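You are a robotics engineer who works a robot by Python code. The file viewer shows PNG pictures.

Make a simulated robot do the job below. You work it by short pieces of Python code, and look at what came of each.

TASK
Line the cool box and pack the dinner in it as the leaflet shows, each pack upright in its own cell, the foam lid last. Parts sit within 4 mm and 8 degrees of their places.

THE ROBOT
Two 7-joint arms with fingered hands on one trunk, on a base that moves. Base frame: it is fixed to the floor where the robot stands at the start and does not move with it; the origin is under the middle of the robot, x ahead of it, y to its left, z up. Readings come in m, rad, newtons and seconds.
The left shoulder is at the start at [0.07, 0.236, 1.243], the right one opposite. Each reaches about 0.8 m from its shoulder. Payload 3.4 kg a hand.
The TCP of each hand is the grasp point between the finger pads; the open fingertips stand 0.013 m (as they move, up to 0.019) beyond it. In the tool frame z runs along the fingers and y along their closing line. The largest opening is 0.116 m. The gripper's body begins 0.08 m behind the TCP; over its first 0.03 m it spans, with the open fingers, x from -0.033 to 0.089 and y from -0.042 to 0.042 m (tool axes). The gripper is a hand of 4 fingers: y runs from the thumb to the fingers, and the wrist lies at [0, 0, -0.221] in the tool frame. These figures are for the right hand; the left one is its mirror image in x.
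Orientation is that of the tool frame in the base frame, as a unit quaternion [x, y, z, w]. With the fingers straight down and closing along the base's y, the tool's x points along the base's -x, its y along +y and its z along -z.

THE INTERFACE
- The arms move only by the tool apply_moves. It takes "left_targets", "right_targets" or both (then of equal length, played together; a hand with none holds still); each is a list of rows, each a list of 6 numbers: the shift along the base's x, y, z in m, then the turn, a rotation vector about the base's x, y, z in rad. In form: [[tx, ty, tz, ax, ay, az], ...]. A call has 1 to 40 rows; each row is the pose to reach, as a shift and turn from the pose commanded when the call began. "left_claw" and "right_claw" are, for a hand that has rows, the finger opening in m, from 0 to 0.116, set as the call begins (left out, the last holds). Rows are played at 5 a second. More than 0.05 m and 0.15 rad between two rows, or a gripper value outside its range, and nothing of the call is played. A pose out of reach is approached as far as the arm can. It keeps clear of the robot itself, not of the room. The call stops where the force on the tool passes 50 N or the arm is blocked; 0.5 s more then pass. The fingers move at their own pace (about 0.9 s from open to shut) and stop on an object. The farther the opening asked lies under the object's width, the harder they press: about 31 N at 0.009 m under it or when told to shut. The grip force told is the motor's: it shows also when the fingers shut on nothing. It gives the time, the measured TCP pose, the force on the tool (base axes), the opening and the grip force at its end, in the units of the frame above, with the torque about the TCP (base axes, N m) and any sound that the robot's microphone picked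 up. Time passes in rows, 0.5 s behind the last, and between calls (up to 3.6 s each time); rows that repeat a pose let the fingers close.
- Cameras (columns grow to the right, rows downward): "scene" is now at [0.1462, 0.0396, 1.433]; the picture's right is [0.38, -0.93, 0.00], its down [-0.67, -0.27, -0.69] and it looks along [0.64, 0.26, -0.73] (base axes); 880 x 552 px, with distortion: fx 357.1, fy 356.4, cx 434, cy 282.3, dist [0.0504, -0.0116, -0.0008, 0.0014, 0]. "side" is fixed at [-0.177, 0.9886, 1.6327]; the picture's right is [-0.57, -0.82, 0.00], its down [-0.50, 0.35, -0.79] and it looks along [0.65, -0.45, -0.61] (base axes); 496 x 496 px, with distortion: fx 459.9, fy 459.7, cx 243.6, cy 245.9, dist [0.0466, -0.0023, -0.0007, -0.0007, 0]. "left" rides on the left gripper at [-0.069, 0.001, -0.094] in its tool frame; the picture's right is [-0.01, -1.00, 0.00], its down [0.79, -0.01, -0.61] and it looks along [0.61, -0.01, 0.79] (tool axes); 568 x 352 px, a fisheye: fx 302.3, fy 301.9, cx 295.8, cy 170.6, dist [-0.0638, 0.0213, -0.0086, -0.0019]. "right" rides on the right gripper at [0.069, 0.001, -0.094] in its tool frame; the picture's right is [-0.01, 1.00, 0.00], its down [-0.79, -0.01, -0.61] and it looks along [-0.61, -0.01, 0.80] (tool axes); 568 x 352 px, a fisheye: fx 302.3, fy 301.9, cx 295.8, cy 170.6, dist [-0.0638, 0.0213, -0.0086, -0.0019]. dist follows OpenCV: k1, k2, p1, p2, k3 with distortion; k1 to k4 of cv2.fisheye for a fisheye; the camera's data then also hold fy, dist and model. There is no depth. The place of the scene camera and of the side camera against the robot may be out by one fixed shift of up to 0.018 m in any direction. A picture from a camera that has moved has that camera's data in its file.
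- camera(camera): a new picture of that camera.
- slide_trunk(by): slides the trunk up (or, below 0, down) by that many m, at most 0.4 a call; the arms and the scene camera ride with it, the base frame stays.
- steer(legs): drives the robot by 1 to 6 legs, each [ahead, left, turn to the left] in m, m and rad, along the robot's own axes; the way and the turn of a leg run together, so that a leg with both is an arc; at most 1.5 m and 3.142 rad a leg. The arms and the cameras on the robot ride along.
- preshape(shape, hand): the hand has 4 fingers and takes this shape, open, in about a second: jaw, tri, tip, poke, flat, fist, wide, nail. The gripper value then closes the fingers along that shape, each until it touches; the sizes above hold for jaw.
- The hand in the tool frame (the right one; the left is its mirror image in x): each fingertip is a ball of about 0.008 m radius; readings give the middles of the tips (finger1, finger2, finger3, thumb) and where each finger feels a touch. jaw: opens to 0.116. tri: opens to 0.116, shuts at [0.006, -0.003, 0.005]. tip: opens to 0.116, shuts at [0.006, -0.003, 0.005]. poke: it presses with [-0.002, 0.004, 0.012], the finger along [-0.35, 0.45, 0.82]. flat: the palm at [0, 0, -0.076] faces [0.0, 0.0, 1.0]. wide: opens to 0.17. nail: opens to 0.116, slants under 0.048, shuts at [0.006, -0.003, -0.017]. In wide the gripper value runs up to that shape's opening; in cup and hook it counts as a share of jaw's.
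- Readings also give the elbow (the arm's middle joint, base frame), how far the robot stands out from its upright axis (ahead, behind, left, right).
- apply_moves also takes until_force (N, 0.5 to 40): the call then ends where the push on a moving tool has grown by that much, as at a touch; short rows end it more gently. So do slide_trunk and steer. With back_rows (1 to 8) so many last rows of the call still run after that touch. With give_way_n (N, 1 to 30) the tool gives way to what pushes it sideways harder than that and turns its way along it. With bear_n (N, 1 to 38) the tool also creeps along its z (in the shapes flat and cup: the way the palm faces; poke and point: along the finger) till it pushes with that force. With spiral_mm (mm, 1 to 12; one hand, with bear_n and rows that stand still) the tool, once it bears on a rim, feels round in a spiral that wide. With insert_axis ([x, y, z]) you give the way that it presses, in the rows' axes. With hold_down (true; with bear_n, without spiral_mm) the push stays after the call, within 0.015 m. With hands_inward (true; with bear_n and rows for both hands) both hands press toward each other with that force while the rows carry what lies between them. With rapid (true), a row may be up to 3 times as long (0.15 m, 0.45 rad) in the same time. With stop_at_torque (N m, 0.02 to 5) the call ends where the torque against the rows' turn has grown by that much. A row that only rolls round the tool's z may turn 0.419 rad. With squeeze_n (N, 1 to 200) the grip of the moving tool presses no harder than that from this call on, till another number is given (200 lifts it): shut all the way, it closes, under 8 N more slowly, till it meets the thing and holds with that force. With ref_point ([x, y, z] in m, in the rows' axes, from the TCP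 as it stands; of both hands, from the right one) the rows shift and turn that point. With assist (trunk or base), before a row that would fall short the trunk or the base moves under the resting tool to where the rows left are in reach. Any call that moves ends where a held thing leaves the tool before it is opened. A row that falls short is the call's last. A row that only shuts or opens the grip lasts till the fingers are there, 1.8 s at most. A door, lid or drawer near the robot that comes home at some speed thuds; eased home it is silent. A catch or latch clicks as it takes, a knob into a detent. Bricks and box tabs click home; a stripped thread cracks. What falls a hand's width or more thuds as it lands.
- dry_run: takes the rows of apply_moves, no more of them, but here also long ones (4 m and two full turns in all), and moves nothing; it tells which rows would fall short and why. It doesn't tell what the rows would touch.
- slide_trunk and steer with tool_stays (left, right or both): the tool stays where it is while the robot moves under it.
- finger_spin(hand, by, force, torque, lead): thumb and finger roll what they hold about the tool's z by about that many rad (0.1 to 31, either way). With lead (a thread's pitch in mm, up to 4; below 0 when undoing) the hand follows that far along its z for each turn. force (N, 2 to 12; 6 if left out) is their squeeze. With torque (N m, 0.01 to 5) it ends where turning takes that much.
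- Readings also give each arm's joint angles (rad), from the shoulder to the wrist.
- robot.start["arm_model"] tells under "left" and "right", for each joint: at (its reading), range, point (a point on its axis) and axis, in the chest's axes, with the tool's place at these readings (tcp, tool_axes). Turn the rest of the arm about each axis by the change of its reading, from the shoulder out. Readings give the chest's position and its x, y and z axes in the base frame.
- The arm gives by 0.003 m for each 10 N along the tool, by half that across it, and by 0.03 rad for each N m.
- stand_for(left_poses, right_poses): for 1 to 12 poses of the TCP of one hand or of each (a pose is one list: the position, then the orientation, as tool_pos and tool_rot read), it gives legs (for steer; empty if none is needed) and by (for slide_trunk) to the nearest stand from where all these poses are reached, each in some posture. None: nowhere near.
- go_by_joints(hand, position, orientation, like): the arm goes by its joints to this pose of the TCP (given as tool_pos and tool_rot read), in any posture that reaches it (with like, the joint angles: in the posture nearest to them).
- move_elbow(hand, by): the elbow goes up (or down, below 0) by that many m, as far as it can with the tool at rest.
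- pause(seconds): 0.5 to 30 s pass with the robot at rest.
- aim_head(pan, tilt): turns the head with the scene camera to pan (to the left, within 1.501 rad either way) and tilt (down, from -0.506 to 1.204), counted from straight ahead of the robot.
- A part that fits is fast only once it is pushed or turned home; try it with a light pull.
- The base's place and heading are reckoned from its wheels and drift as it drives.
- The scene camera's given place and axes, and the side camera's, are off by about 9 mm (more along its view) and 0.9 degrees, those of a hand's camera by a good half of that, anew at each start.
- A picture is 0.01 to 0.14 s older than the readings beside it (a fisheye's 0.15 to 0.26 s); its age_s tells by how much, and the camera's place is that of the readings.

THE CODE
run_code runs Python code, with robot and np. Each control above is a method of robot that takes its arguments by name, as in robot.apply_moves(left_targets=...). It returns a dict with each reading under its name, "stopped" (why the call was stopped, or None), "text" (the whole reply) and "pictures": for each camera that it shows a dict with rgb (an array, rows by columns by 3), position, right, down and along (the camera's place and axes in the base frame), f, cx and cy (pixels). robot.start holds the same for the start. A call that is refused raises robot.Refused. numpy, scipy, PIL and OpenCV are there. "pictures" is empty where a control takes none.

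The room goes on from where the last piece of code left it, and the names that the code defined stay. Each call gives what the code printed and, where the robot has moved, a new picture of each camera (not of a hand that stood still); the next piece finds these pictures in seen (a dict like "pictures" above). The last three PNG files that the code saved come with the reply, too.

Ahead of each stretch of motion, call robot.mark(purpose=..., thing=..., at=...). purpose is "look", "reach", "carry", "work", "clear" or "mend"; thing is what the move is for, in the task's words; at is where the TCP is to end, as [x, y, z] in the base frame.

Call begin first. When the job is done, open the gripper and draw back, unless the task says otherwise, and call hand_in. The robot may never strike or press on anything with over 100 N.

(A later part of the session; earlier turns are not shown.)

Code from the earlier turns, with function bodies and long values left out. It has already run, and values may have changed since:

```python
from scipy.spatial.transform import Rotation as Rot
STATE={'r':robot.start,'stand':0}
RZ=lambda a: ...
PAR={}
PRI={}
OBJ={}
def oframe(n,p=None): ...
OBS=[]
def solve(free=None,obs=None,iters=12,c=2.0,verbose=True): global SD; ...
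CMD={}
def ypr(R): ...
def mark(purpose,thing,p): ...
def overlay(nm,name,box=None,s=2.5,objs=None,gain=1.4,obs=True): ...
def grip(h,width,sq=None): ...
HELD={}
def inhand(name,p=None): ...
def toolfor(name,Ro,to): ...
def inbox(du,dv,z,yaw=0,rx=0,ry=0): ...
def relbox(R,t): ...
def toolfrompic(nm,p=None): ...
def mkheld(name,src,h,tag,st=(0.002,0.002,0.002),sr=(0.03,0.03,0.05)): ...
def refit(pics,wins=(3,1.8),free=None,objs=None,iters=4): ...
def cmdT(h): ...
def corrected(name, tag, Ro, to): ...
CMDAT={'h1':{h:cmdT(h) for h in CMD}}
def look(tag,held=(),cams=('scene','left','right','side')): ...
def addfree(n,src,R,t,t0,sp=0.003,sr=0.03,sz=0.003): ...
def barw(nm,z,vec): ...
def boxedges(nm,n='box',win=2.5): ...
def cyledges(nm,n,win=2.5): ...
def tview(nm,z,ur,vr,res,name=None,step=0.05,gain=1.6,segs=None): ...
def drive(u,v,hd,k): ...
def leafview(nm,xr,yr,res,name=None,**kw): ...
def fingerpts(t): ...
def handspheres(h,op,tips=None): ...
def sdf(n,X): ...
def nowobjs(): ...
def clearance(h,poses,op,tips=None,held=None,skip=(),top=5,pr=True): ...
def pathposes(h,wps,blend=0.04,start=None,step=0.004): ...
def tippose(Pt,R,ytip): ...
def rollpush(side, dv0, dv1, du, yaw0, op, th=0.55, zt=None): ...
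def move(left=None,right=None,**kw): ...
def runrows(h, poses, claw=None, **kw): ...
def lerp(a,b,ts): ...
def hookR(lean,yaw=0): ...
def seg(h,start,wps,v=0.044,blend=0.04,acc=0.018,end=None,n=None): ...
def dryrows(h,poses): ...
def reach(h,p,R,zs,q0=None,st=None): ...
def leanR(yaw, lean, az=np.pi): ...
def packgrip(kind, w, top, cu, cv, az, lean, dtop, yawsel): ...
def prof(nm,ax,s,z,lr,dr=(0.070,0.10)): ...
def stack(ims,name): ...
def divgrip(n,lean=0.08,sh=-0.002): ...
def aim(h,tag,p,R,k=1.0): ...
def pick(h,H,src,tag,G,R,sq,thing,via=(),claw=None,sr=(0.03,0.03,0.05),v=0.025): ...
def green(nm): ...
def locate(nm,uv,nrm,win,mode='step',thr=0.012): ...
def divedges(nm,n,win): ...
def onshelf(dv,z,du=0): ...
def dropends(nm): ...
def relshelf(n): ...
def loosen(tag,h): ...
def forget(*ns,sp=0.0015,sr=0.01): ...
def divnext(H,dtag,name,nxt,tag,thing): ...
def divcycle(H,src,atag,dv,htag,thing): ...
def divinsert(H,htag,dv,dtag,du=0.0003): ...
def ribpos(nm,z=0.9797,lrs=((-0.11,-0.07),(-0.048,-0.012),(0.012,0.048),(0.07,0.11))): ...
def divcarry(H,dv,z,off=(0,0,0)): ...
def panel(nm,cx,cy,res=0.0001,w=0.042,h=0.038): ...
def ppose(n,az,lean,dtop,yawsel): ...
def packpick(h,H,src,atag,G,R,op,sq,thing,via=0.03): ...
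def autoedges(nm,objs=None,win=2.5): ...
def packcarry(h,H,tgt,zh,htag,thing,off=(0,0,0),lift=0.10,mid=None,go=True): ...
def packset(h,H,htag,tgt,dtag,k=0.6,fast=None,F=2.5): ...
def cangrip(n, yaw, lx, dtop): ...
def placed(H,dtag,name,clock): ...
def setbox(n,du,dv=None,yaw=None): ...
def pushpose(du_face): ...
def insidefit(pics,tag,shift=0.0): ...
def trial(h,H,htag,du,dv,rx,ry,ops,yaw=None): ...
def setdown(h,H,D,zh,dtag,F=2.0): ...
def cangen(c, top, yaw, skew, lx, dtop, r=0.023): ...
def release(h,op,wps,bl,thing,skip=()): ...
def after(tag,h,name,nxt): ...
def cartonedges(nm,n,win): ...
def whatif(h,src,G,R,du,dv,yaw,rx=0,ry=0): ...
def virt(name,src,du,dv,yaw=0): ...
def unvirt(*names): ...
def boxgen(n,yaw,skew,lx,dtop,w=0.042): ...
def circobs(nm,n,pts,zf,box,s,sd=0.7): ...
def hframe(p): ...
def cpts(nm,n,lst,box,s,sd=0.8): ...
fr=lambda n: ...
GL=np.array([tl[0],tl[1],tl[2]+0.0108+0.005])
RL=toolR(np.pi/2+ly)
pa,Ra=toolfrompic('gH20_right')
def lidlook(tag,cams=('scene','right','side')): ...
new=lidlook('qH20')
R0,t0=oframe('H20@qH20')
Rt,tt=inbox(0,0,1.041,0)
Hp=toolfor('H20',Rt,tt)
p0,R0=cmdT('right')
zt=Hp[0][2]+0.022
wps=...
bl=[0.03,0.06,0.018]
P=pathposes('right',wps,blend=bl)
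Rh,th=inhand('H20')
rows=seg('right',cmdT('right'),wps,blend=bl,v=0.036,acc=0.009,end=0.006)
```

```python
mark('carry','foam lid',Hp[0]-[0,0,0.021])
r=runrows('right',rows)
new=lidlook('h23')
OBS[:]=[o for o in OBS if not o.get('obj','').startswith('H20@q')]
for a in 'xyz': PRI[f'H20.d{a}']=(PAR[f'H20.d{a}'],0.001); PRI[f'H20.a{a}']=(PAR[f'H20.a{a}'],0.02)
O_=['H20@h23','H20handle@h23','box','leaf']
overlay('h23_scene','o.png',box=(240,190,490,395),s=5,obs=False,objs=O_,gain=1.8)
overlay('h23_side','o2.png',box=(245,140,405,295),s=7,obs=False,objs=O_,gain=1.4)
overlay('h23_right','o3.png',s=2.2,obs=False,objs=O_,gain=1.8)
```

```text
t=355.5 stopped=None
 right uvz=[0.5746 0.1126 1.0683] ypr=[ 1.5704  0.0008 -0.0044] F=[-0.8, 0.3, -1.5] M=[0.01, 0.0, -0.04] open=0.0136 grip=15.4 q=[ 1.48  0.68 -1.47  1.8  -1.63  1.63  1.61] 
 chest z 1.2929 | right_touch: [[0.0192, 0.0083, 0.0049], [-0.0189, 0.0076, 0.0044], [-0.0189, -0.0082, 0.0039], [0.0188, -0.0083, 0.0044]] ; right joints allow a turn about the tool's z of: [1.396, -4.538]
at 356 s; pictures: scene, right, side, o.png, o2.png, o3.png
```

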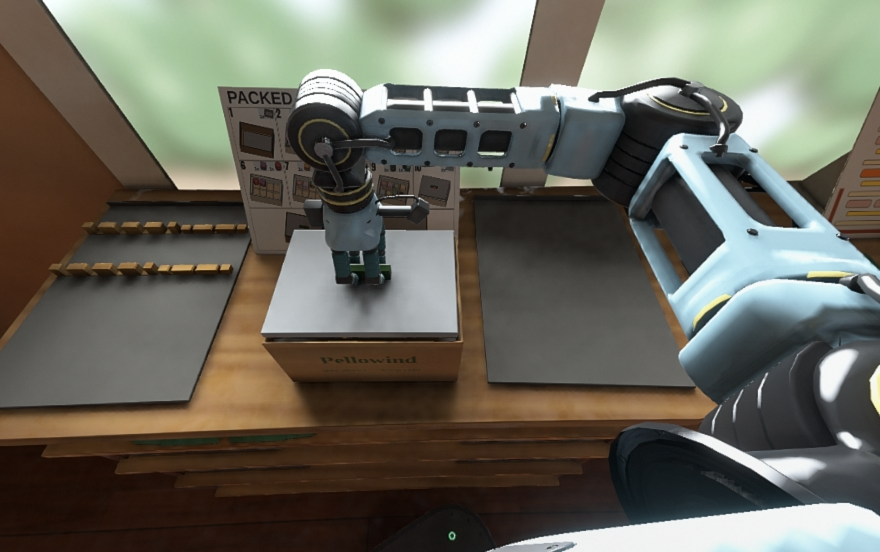

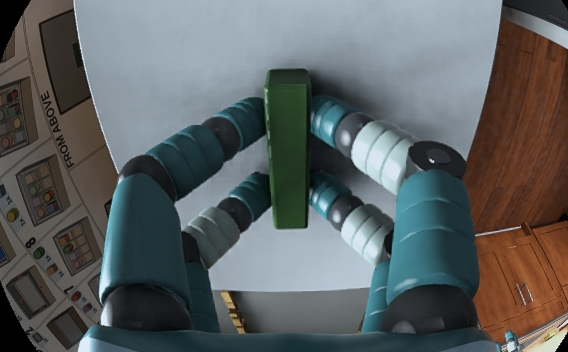

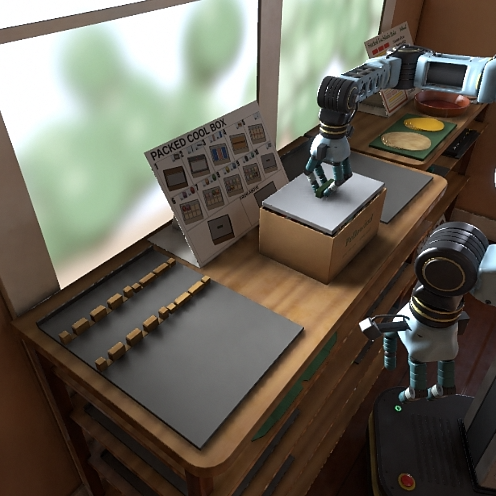

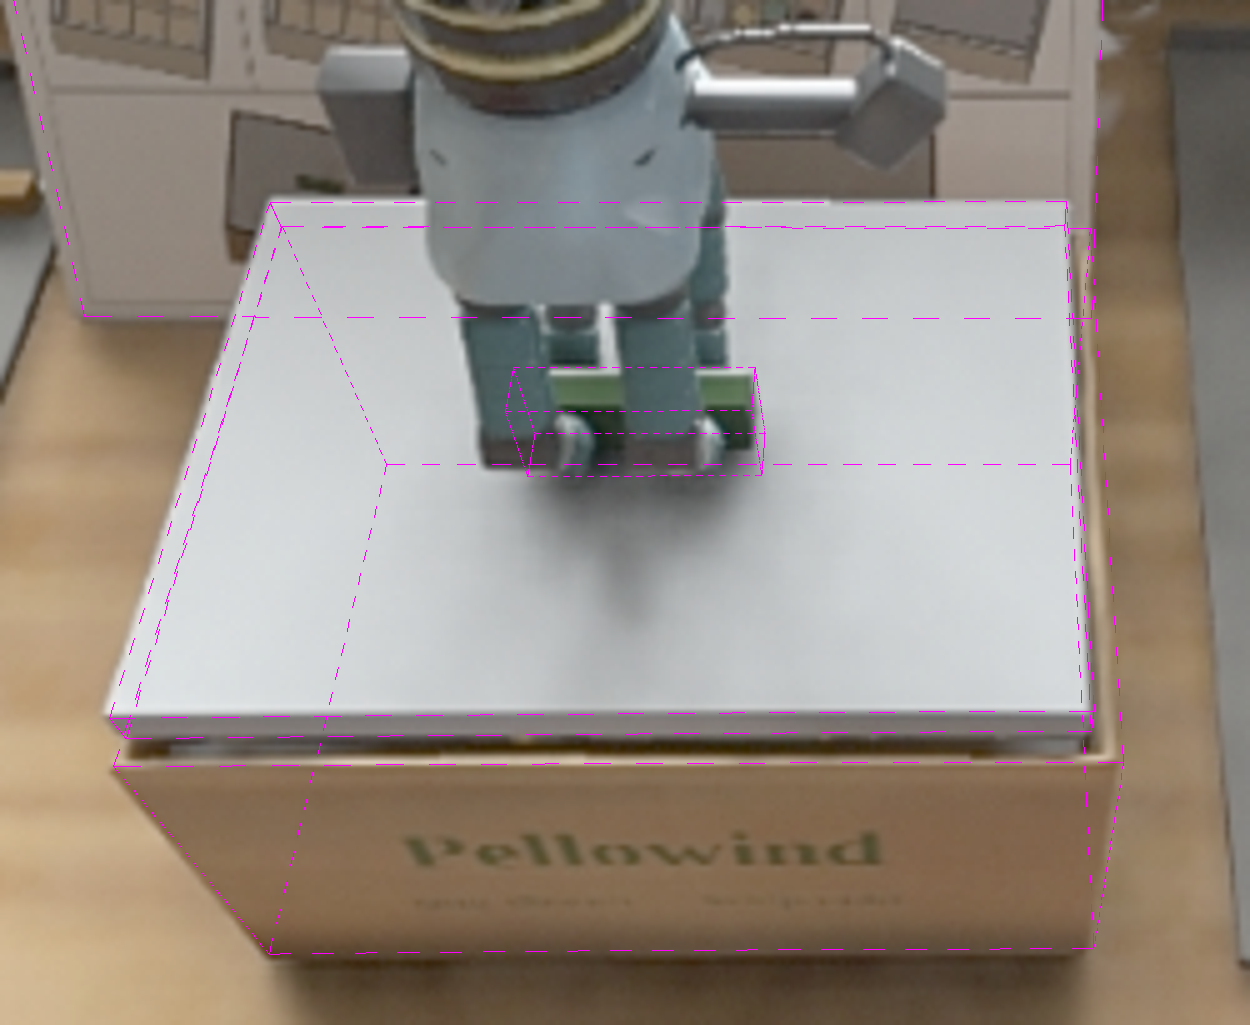

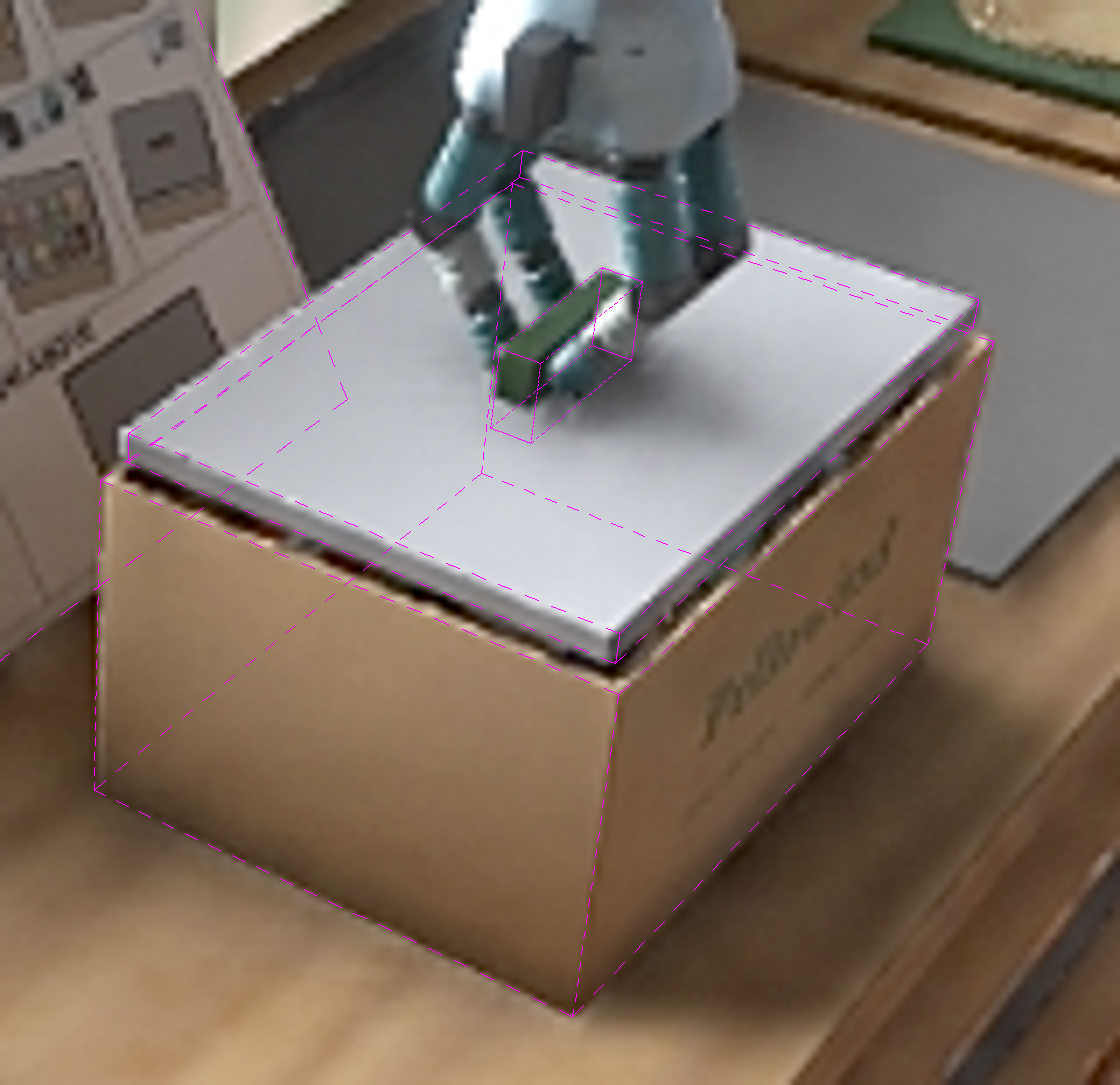

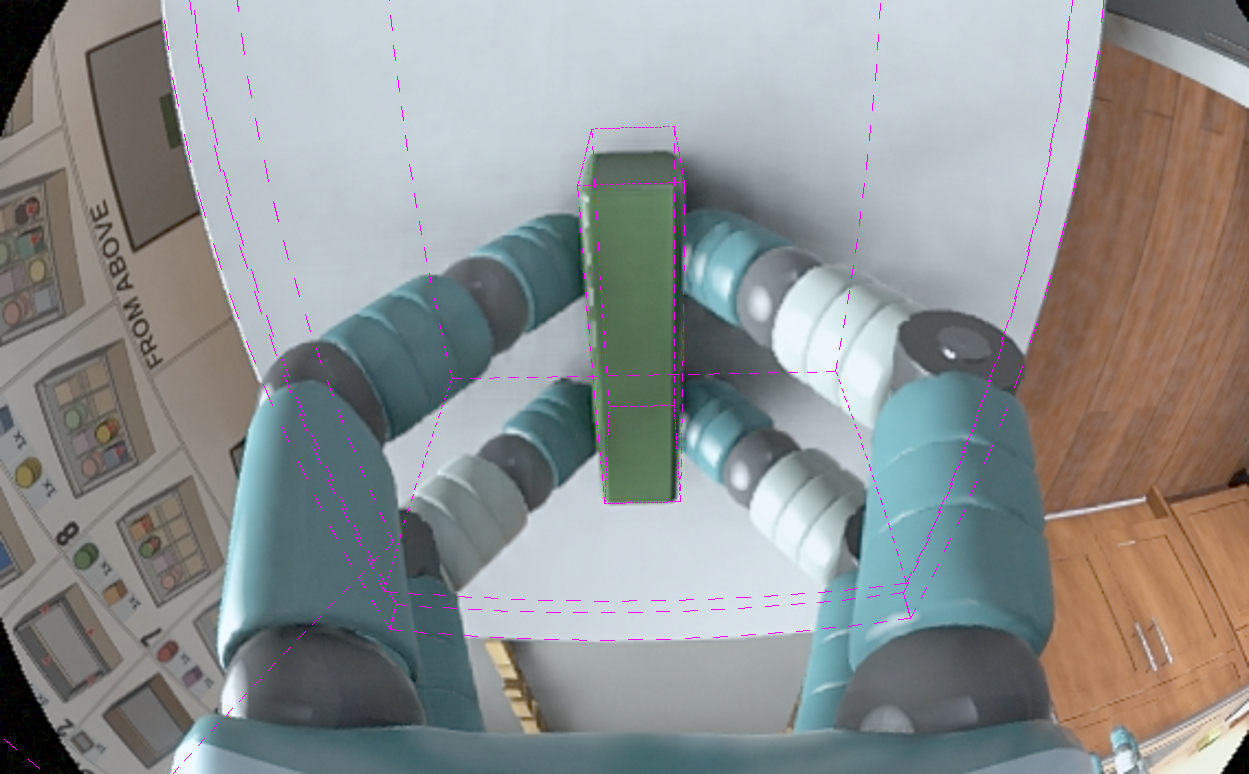

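```python
for k in PAR:
    if k.startswith('h23_scene'): PAR[k]=PAR[k.replace('h23','qH20')]
for a in 'xyz': PRI[f'h23_right.t{a}']=(0,0.002); PRI[f'h23_right.r{a}']=(0,0.004)
fr=lambda n:n.startswith('h23_') or n.startswith('H20.') or n in('lid.W','lid.L')
PRI['lid.W']=(0.1868,0.0008); PRI['lid.L']=(0.2572,0.0008)
def lidfit(tag,wins=(2.5,1.8)):
    new=[tag+'_'+c for c in('scene','right','side')]
    for w in wins:
        for nm in new: autoedges(nm,['H20@'+tag,'box','leaf'],w)
        solve(free=lambda n:n.startswith(tag+'_') or n.startswith('H20.') or n in('lid.W','lid.L'),obs=[o for o in OBS if o['pic'] in new],iters=5)
    print([ (k,round(PAR[k],4)) for k in PAR if k.startswith('H20.') or k in('lid.W','lid.L')])
    q,e=relbox(*oframe('H20@'+tag)); print(np.round(q*1000,2),np.round(e,4),CMDAT[tag]['right'][0]-toolfrompic(tag+'_right')[0])
    O_=['H20@'+tag,'box']
    overlay(tag+'_scene','o.png',box=(250,215,475,395),s=6,obs=True,objs=O_,gain=1.8)
    overlay(tag+'_side','o2.png',box=(250,155,395,290),s=8,obs=True,objs=O_,gain=1.4)
lidfit('h23')
```

```text
h23_right 18 rms 0.11 med 0.04 | h23_scene 54 rms 0.17 med 0.07 | h23_side 54 rms 0.21 med 0.13 | 
h23_right 18 rms 0.11 med 0.04 | h23_scene 54 rms 0.17 med 0.07 | h23_side 54 rms 0.21 med 0.13 | 
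[('lid.W', np.float64(0.1868)), ('lid.L', np.float64(0.2578)), ('H20.dx', np.float64(-0.0001)), ('H20.ax', np.float64(0.0007)), ('H20.dy', np.float64(0.0005)), ('H20.ay', np.float64(-0.0112)), ('H20.dz', np.float64(0.0018)), ('H20.az', np.float64(-0.008))]
[   1.05    2.3  1040.99] [-0.0063 -0.009  -0.0053] [-0.0003 -0.0021  0.0002]
at 356 s; pictures: o.png, o2.png
```

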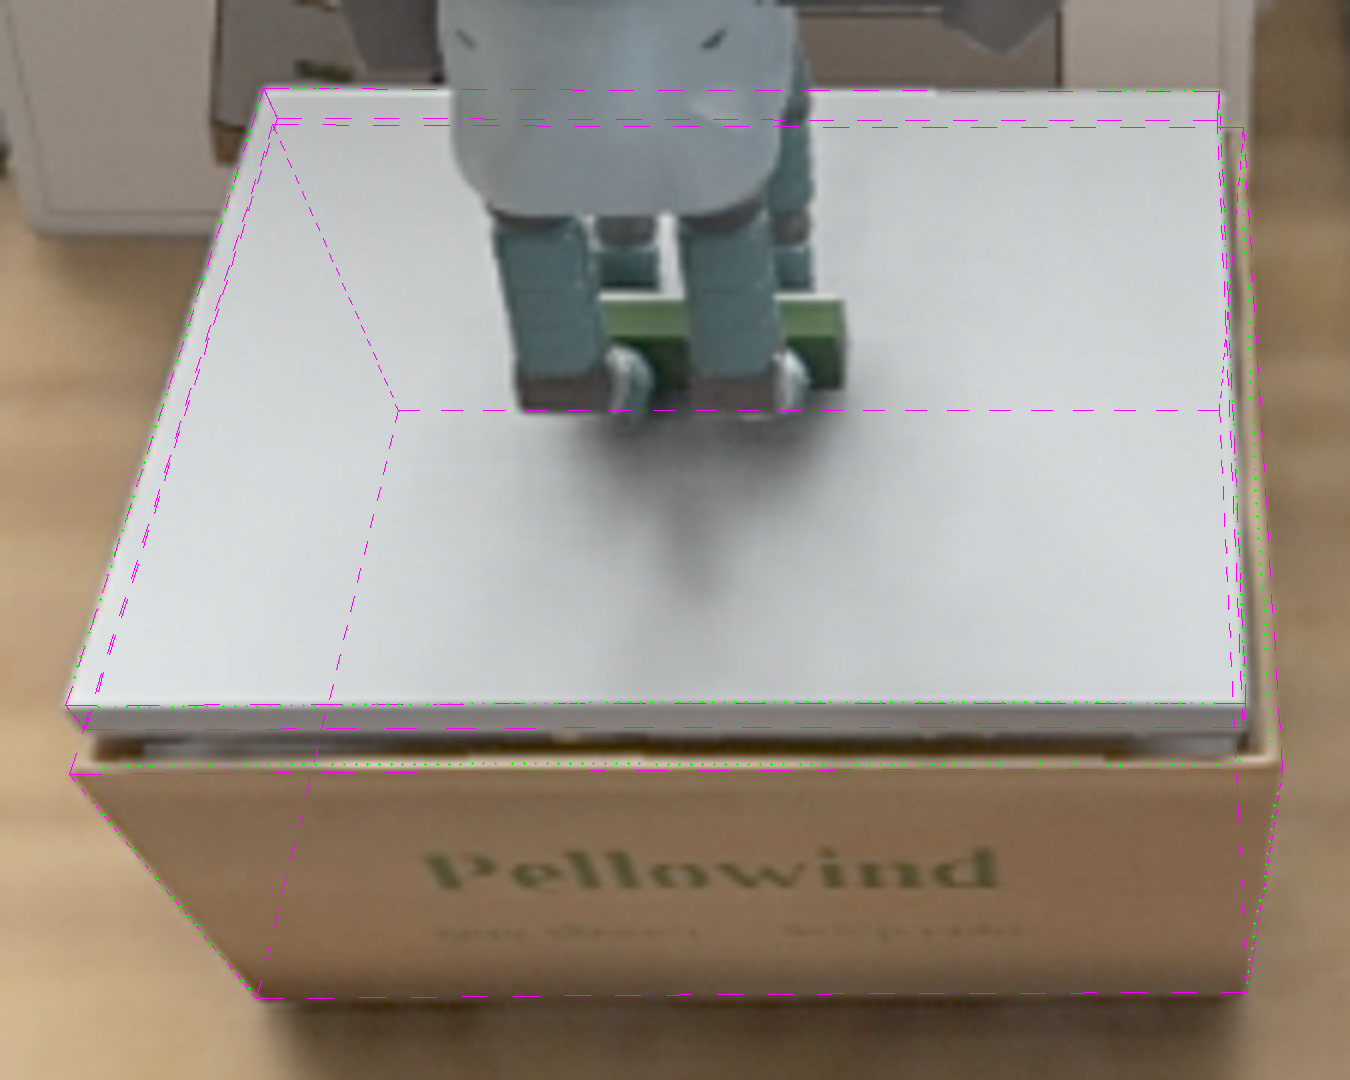

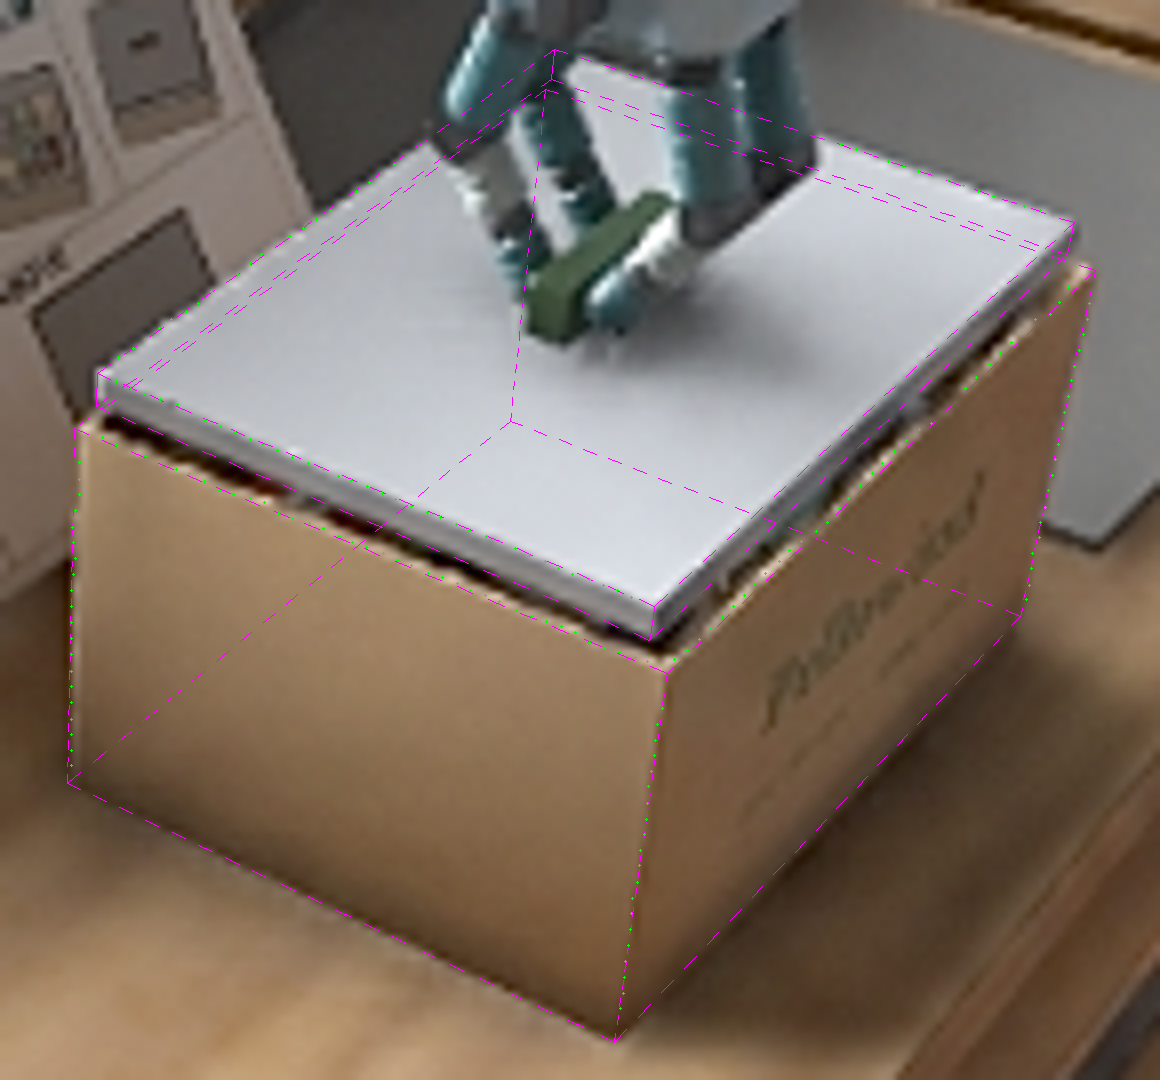

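```python
Rt,tt=inbox(0.0001,0.0004,1.020,0,-0.001,-0.002); D=corrected('H20','h23',Rt,tt); print(D[0]-cmdT('right')[0],(D[1]*cmdT('right')[1].inv()).as_rotvec())
mark('carry','foam lid',D[0])
r=move(right=[(D[0]+[0,0,0.0185],D[1]),(D[0]-[0,0,0.004],D[1])],v=0.003,acc=0.002,blend=0.001,until_force=2.5)
new=lidlook('d21')
for k in PAR:
    if k.startswith('d21_scene'): PAR[k]=PAR[k.replace('d21','h23')]
for a in 'xyz': PRI[f'd21_right.t{a}']=(0,0.002); PRI[f'd21_right.r{a}']=(0,0.004); PRI[f'H20.d{a}']=(PAR[f'H20.d{a}'],0.001); PRI[f'H20.a{a}']=(PAR[f'H20.a{a}'],0.02)
print('cmd z - planned',cmdT('right')[0][2]-D[0][2])
overlay('d21_scene','o.png',box=(250,215,475,395),s=6,obs=False,objs=[],gain=1.8)
overlay('d21_side','o2.png',box=(250,155,395,290),s=8,obs=False,objs=[],gain=1.4)
```

```text
[-0.0008 -0.0021 -0.021 ] [0.0054 0.007  0.0053]
t=358.0 stopped=stopped in row 10 (right hand): the force on the tool changed by as much as was asked; the commanded pose now lies on the row's line, as far along as the tool got
 right uvz=[0.5744 0.1117 1.0491] ypr=[ 1.5748 -0.0056  0.0008] F=[1.0, 0.1, -0.2] M=[0.0, 0.01, 0.0] open=0.0129 grip=14.6 q=[ 1.44  0.69 -1.49  1.8  -1.66  1.59  1.6 ] 
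 chest z 1.2928 | right_touch: [[0.019, 0.0082, 0.0042], [-0.0184, 0.0083, 0.004], [-0.0188, -0.0084, 0.0039], [0.019, -0.0078, 0.0041]] ; right joints allow a turn about the tool's z of: [1.396, -4.538] ; stopped in row 10 (right hand): the force on the tool changed by as much as was asked; the commanded pose now lies on the row's line, as far along as the tool got
cmd z - planned 0.002034136068230996
at 358 s; pictures: scene, right, side, o.png, o2.png
```

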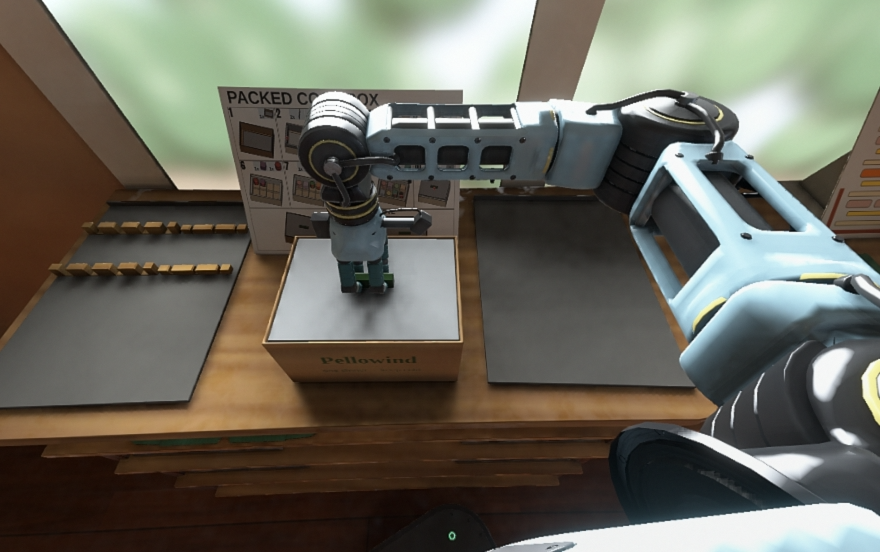

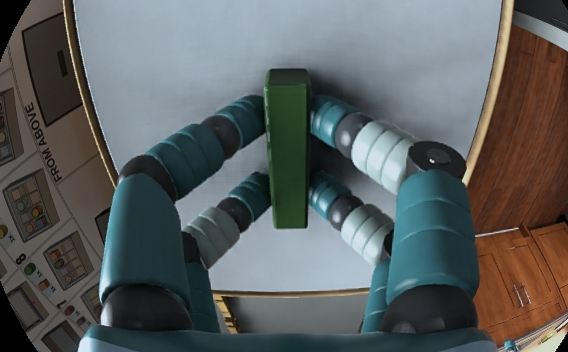

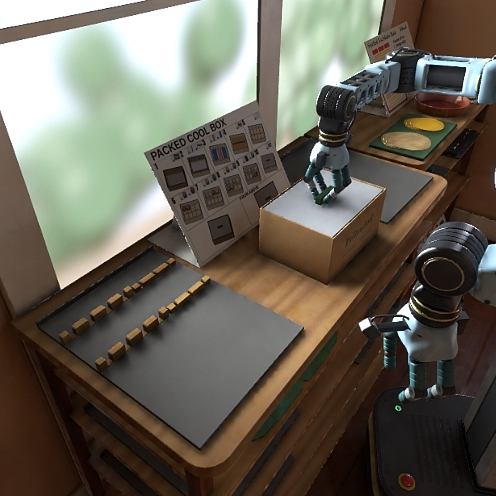

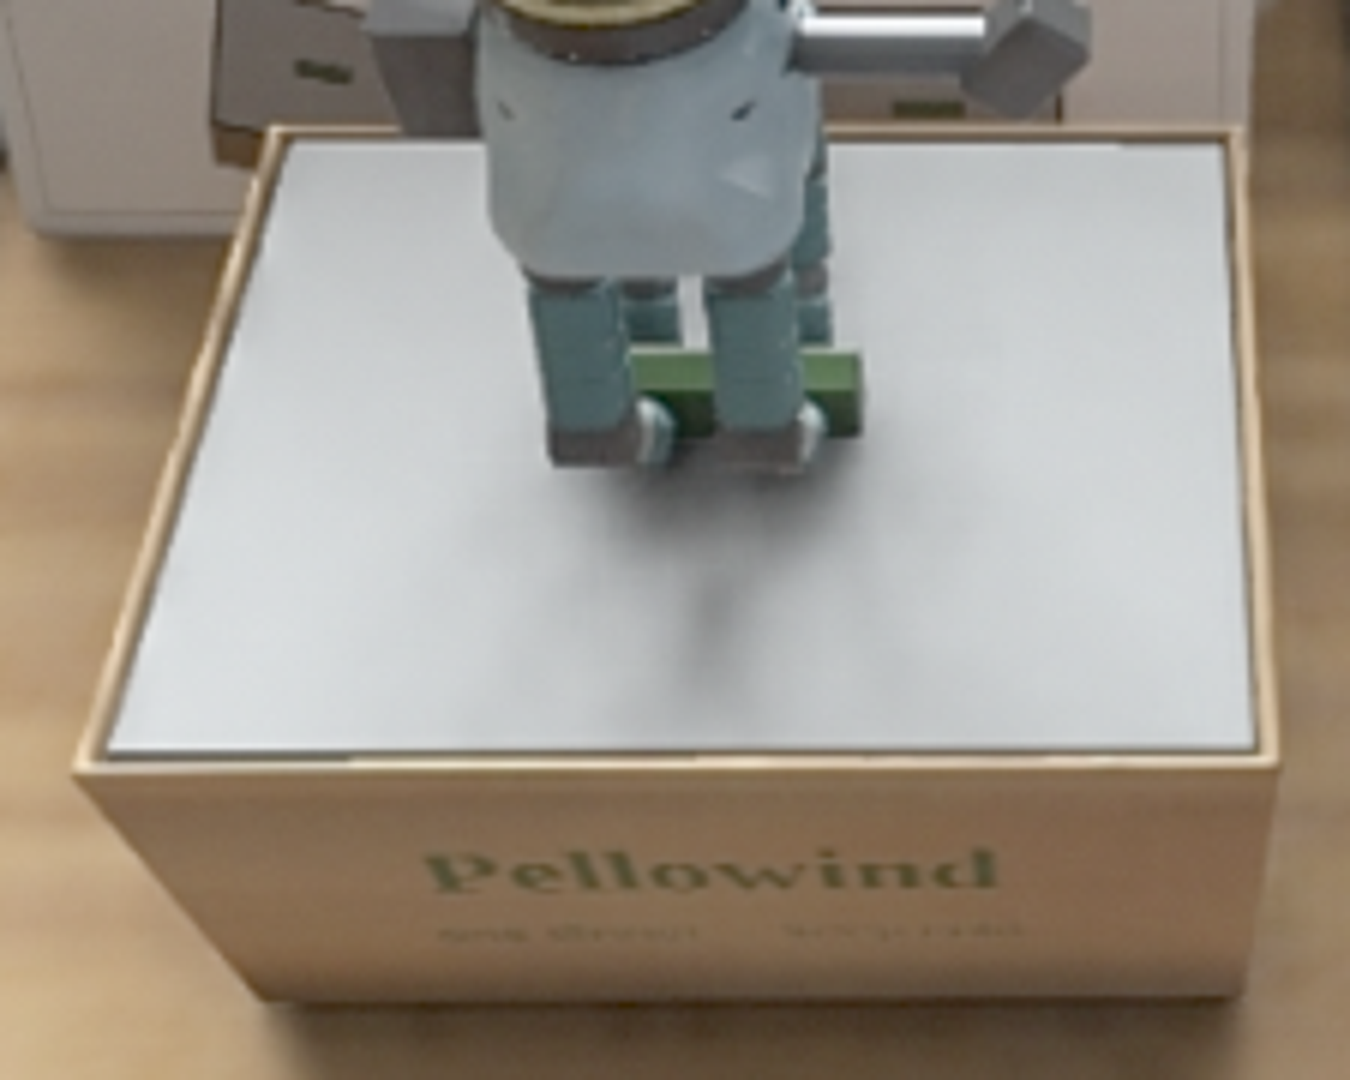

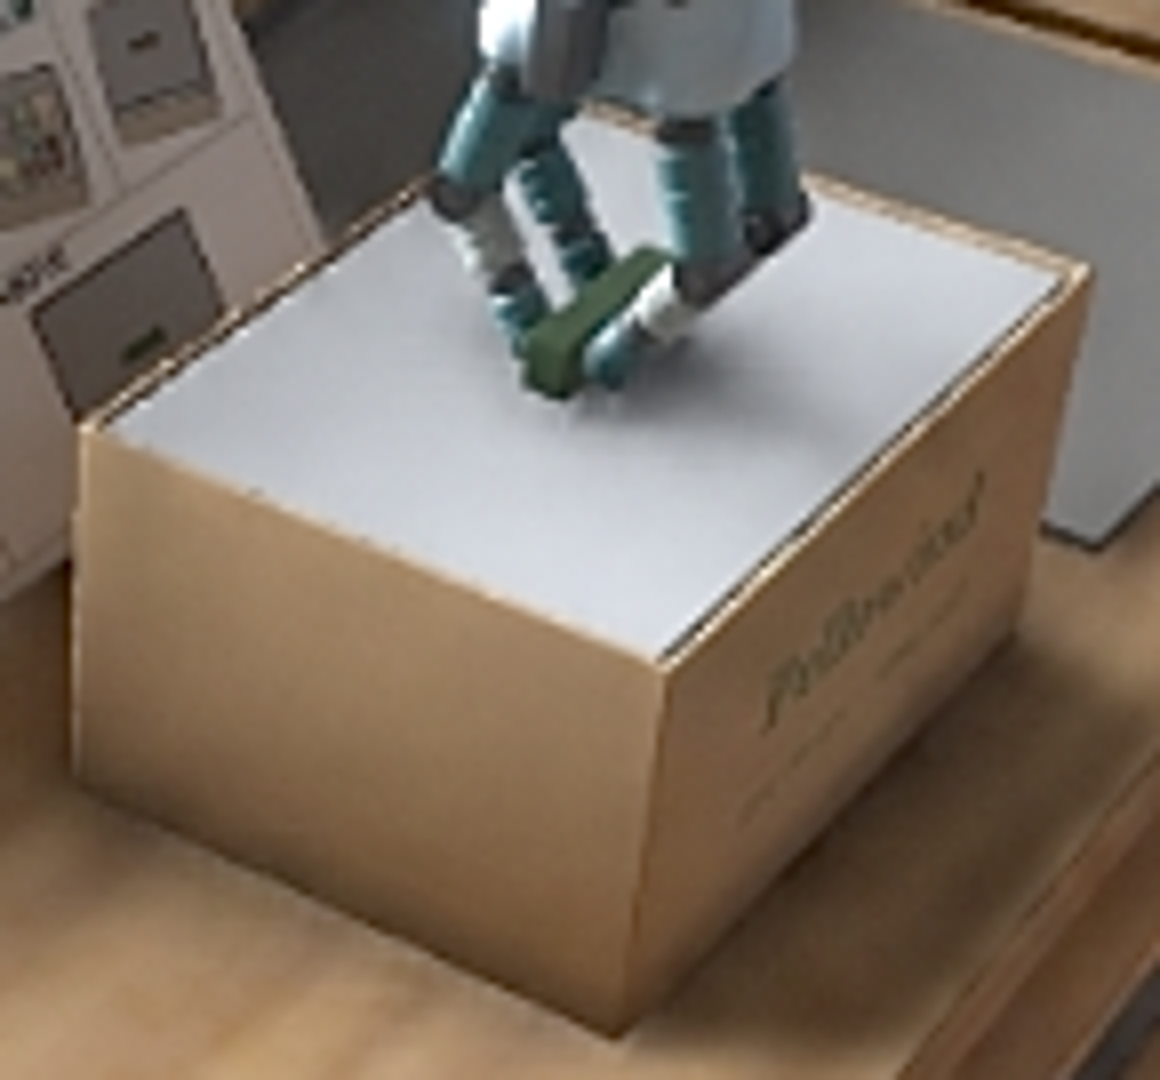

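```python
lidfit('d21',wins=(2.0,1.5))
overlay('d21_right','o3.png',s=2.2,obs=True,objs=['H20@d21','box'],gain=1.8)
print(STATE['r']['text'])
```

```text
d21_right 36 rms 0.12 med 0.08 | d21_scene 66 rms 0.24 med 0.11 | d21_side 60 rms 0.56 med 0.20 | 
d21_right 36 rms 0.12 med 0.09 | d21_scene 66 rms 0.24 med 0.12 | d21_side 60 rms 0.55 med 0.21 | 
[('lid.W', np.float64(0.1874)), ('lid.L', np.float64(0.2575)), ('H20.dx', np.float64(0.0001)), ('H20.ax', np.float64(0.0013)), ('H20.dy', np.float64(0.0015)), ('H20.ay', np.float64(-0.0126)), ('H20.dz', np.float64(0.0013)), ('H20.az', np.float64(-0.0107))]
[   0.42    0.18 1020.45] [-0.0046 -0.0007 -0.0029] [-0.0004 -0.001   0.0013]
clock: 358.0
left_tool_pos: [0.0444, 0.5496, 1.0703]
left_tool_rot: [-0.513, 0.858, -0.001, -0.002]
left_ft_force: [-0.1, -0.3, 0.2]
left_moment: [0.02, 0.02, 0.01]
left_opening: 0.04
left_grip_force: 0.1
left_shape: jaw
left_fingertips: [[-0.0186, 0.0283, 0.0045], [0.0188, 0.0277, 0.0041], [0.0187, -0.0278, 0.0051], [-0.018, -0.0279, 0.0044]]
left_joint angles: [1.414, 1.791, -1.431, 2.222, -1.552, 1.539, -0.852]
left_elbow: [-0.2294, 0.4135, 1.3029]
right_tool_pos: [0.5194, 0.2707, 1.0491]
right_tool_rot: [0.805, -0.593, -0.002, 0.002]
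right_ft_force: [1.0, 0.1, -0.2]
right_moment: [0.0, 0.01, 0.0]
right_opening: 0.0129
right_grip_force: 14.6
right_shape: jaw
right_fingertips: [[0.0188, 0.0132, 0.004], [-0.0192, 0.0127, 0.0047], [-0.0189, -0.0131, 0.0041], [0.0195, -0.0129, 0.0037]]
right_touch: [[0.019, 0.0082, 0.0042], [-0.0184, 0.0083, 0.004], [-0.0188, -0.0084, 0.0039], [0.019, -0.0078, 0.0041]]
right_joint angles: [1.445, 0.688, -1.489, 1.798, -1.66, 1.593, 1.597]
right_elbow: [0.5911, -0.0303, 1.2662]
right joints allow a turn about the tool's z of: [1.396, -4.538]
trunk travel left (down, up): [-0.799, 0.141]
robot x, y, heading: [0.1071, 0.0297, 0.795]
stands out: [0.522, 0.263, 0.572, 0.451]
chest position: [0.1077, 0.033, 1.2928]
chest axes: [[0.7012, 0.713, -0.0023], [-0.713, 0.7012, -0.0008], [0.0011, 0.0022, 1.0]]
head pan, tilt: [-0.499, 0.93]
stopped in row 10 (right hand): the force on the tool changed by as much as was asked; the commanded pose now lies on the row's line, as far along as the tool got
at 358 s; pictures: o.png, o2.png, o3.png
```

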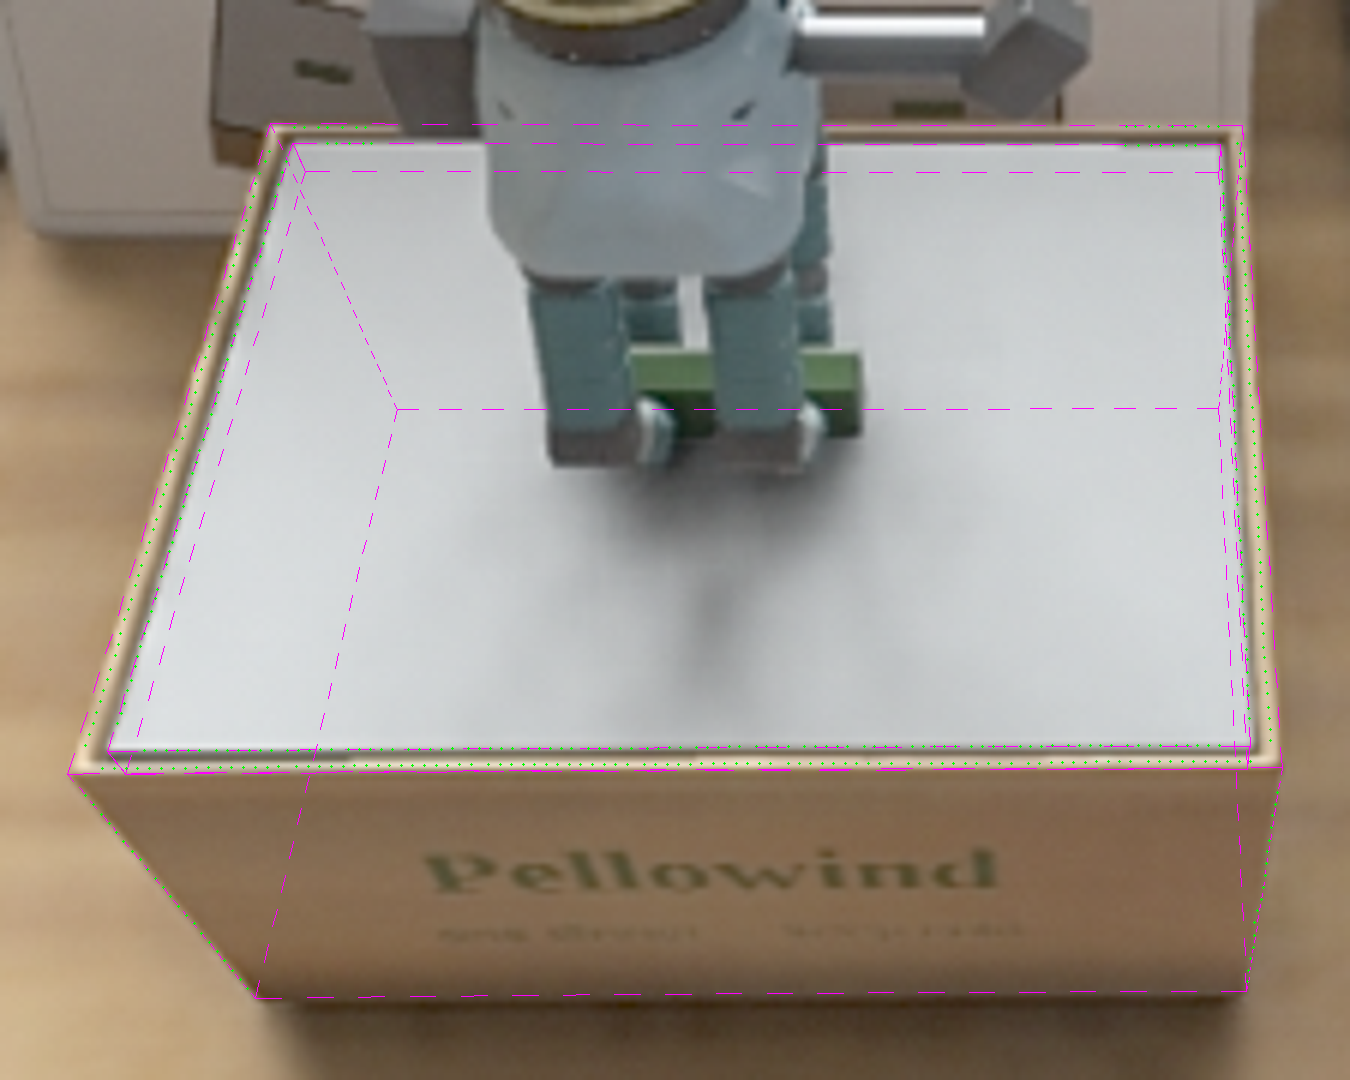

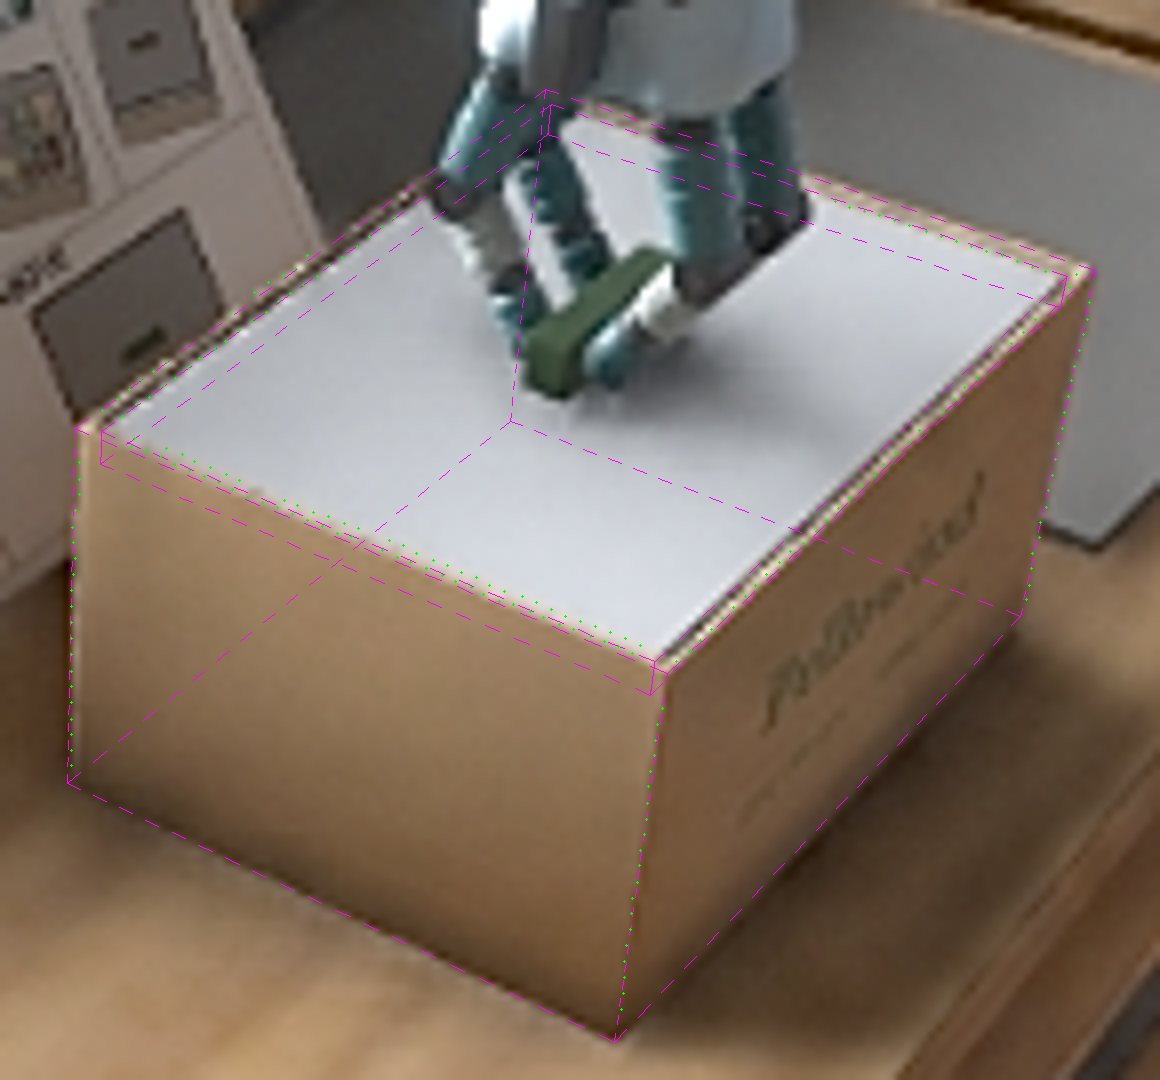

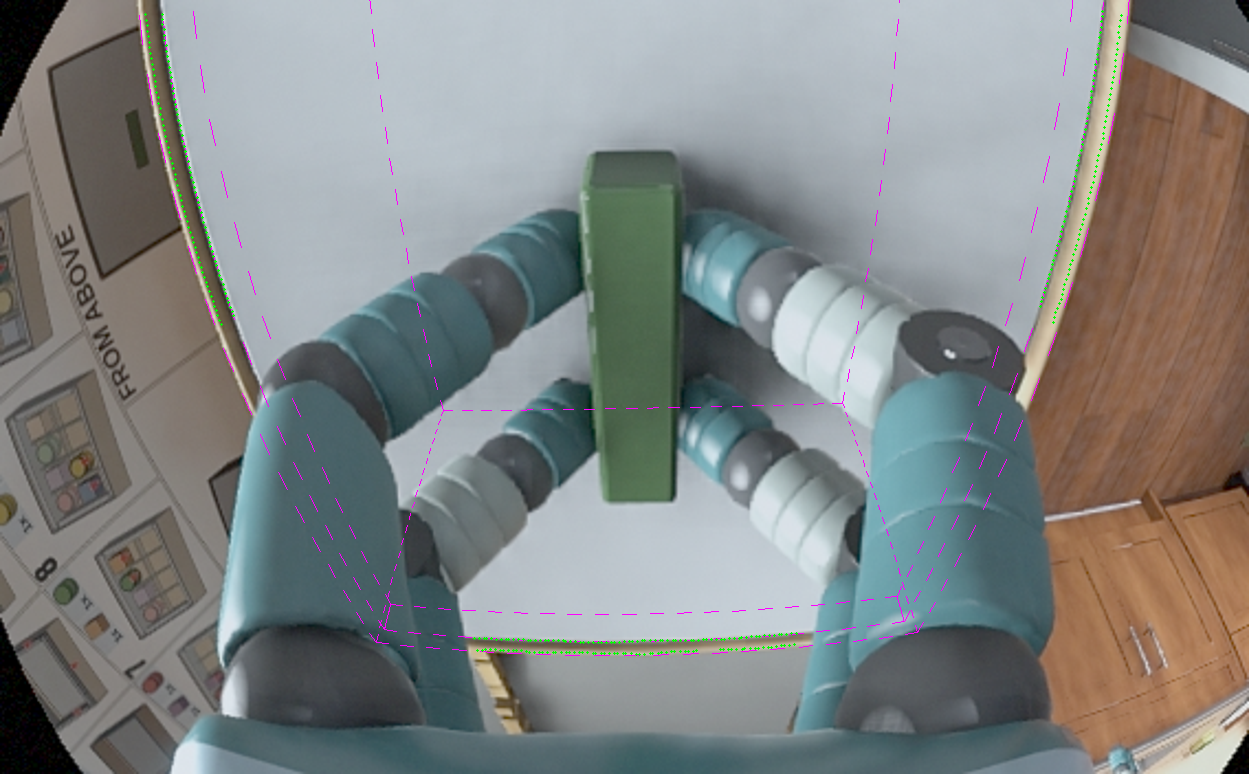

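```python
R_,t_=oframe('H20@d21'); addfree('lidB','lid',RZ(Rot.from_matrix(R_).as_euler('xyz')[2]),t_,STATE['r']['clock']+0.1,sp=0.002,sz=0.002); OBJ['lidB']['kw']={}
p0,R0=cmdT('right')
wps=[(p0+[0,0,0.055],R0),(np.array([0.52,-0.17,1.13]),R0)]; bl=[0.025]
rows=[cmdT('right')]+seg('right',cmdT('right'),wps,blend=bl,acc=0.009,end=0.012)
if dryrows('right',rows):
    clearance('right',pathposes('right',wps,blend=bl),0.045,top=4)
    mark('clear','foam lid',wps[-1][0])
    r=runrows('right',rows,claw=0.045)
    new=look('z1',cams=('scene','side'))
    for k in PAR:
        if k.startswith('z1_scene'): PAR[k]=PAR[k.replace('z1','d21')]
    for w in(2.0,1.5):
        for nm in new: autoedges(nm,['lidB','box','leaf'],w)
        solve(free=lambda n:n.startswith(('z1_','lidB.')),obs=[o for o in OBS if o['pic'] in new],iters=5)
    q,e=relbox(*oframe('lidB')); print(np.round(q*1000,1),np.round(e,4))
    overlay('z1_scene','o.png',box=(200,70,660,400),s=3,obs=False,objs=['box','leaf','lidB'],gain=1.6)
    overlay('z1_side','o2.png',box=(250,155,395,290),s=8,obs=False,objs=['box'],gain=1.4)
```

```text
13 rows: every row is in reach
  clear mm: lidB 3.9 milkB 26.5 cheeseB 27.0 salsaB 29.5
t=362.0 stopped=None
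 right uvz=[ 0.5198 -0.1686  1.1291] ypr=[ 1.5776 -0.0084  0.0012] F=[0.0, 0.6, 0.4] M=[-0.01, -0.01, -0.03] open=0.0457 grip=0.0 q=[ 1.55  1.83 -1.3   2.47 -1.37  1.72  1.14] 
 chest z 1.2920 | right joints allow a turn about the tool's z of: [1.745, -4.014]
z1_scene 66 rms 0.24 med 0.12 | z1_side 54 rms 0.52 med 0.13 | 
z1_scene 66 rms 0.24 med 0.13 | z1_side 54 rms 0.47 med 0.13 | 
[   0.5    0.1 1019.9] [-0.004   0.0024 -0.0069]
at 362 s; pictures: scene, right, side, o.png, o2.png
```

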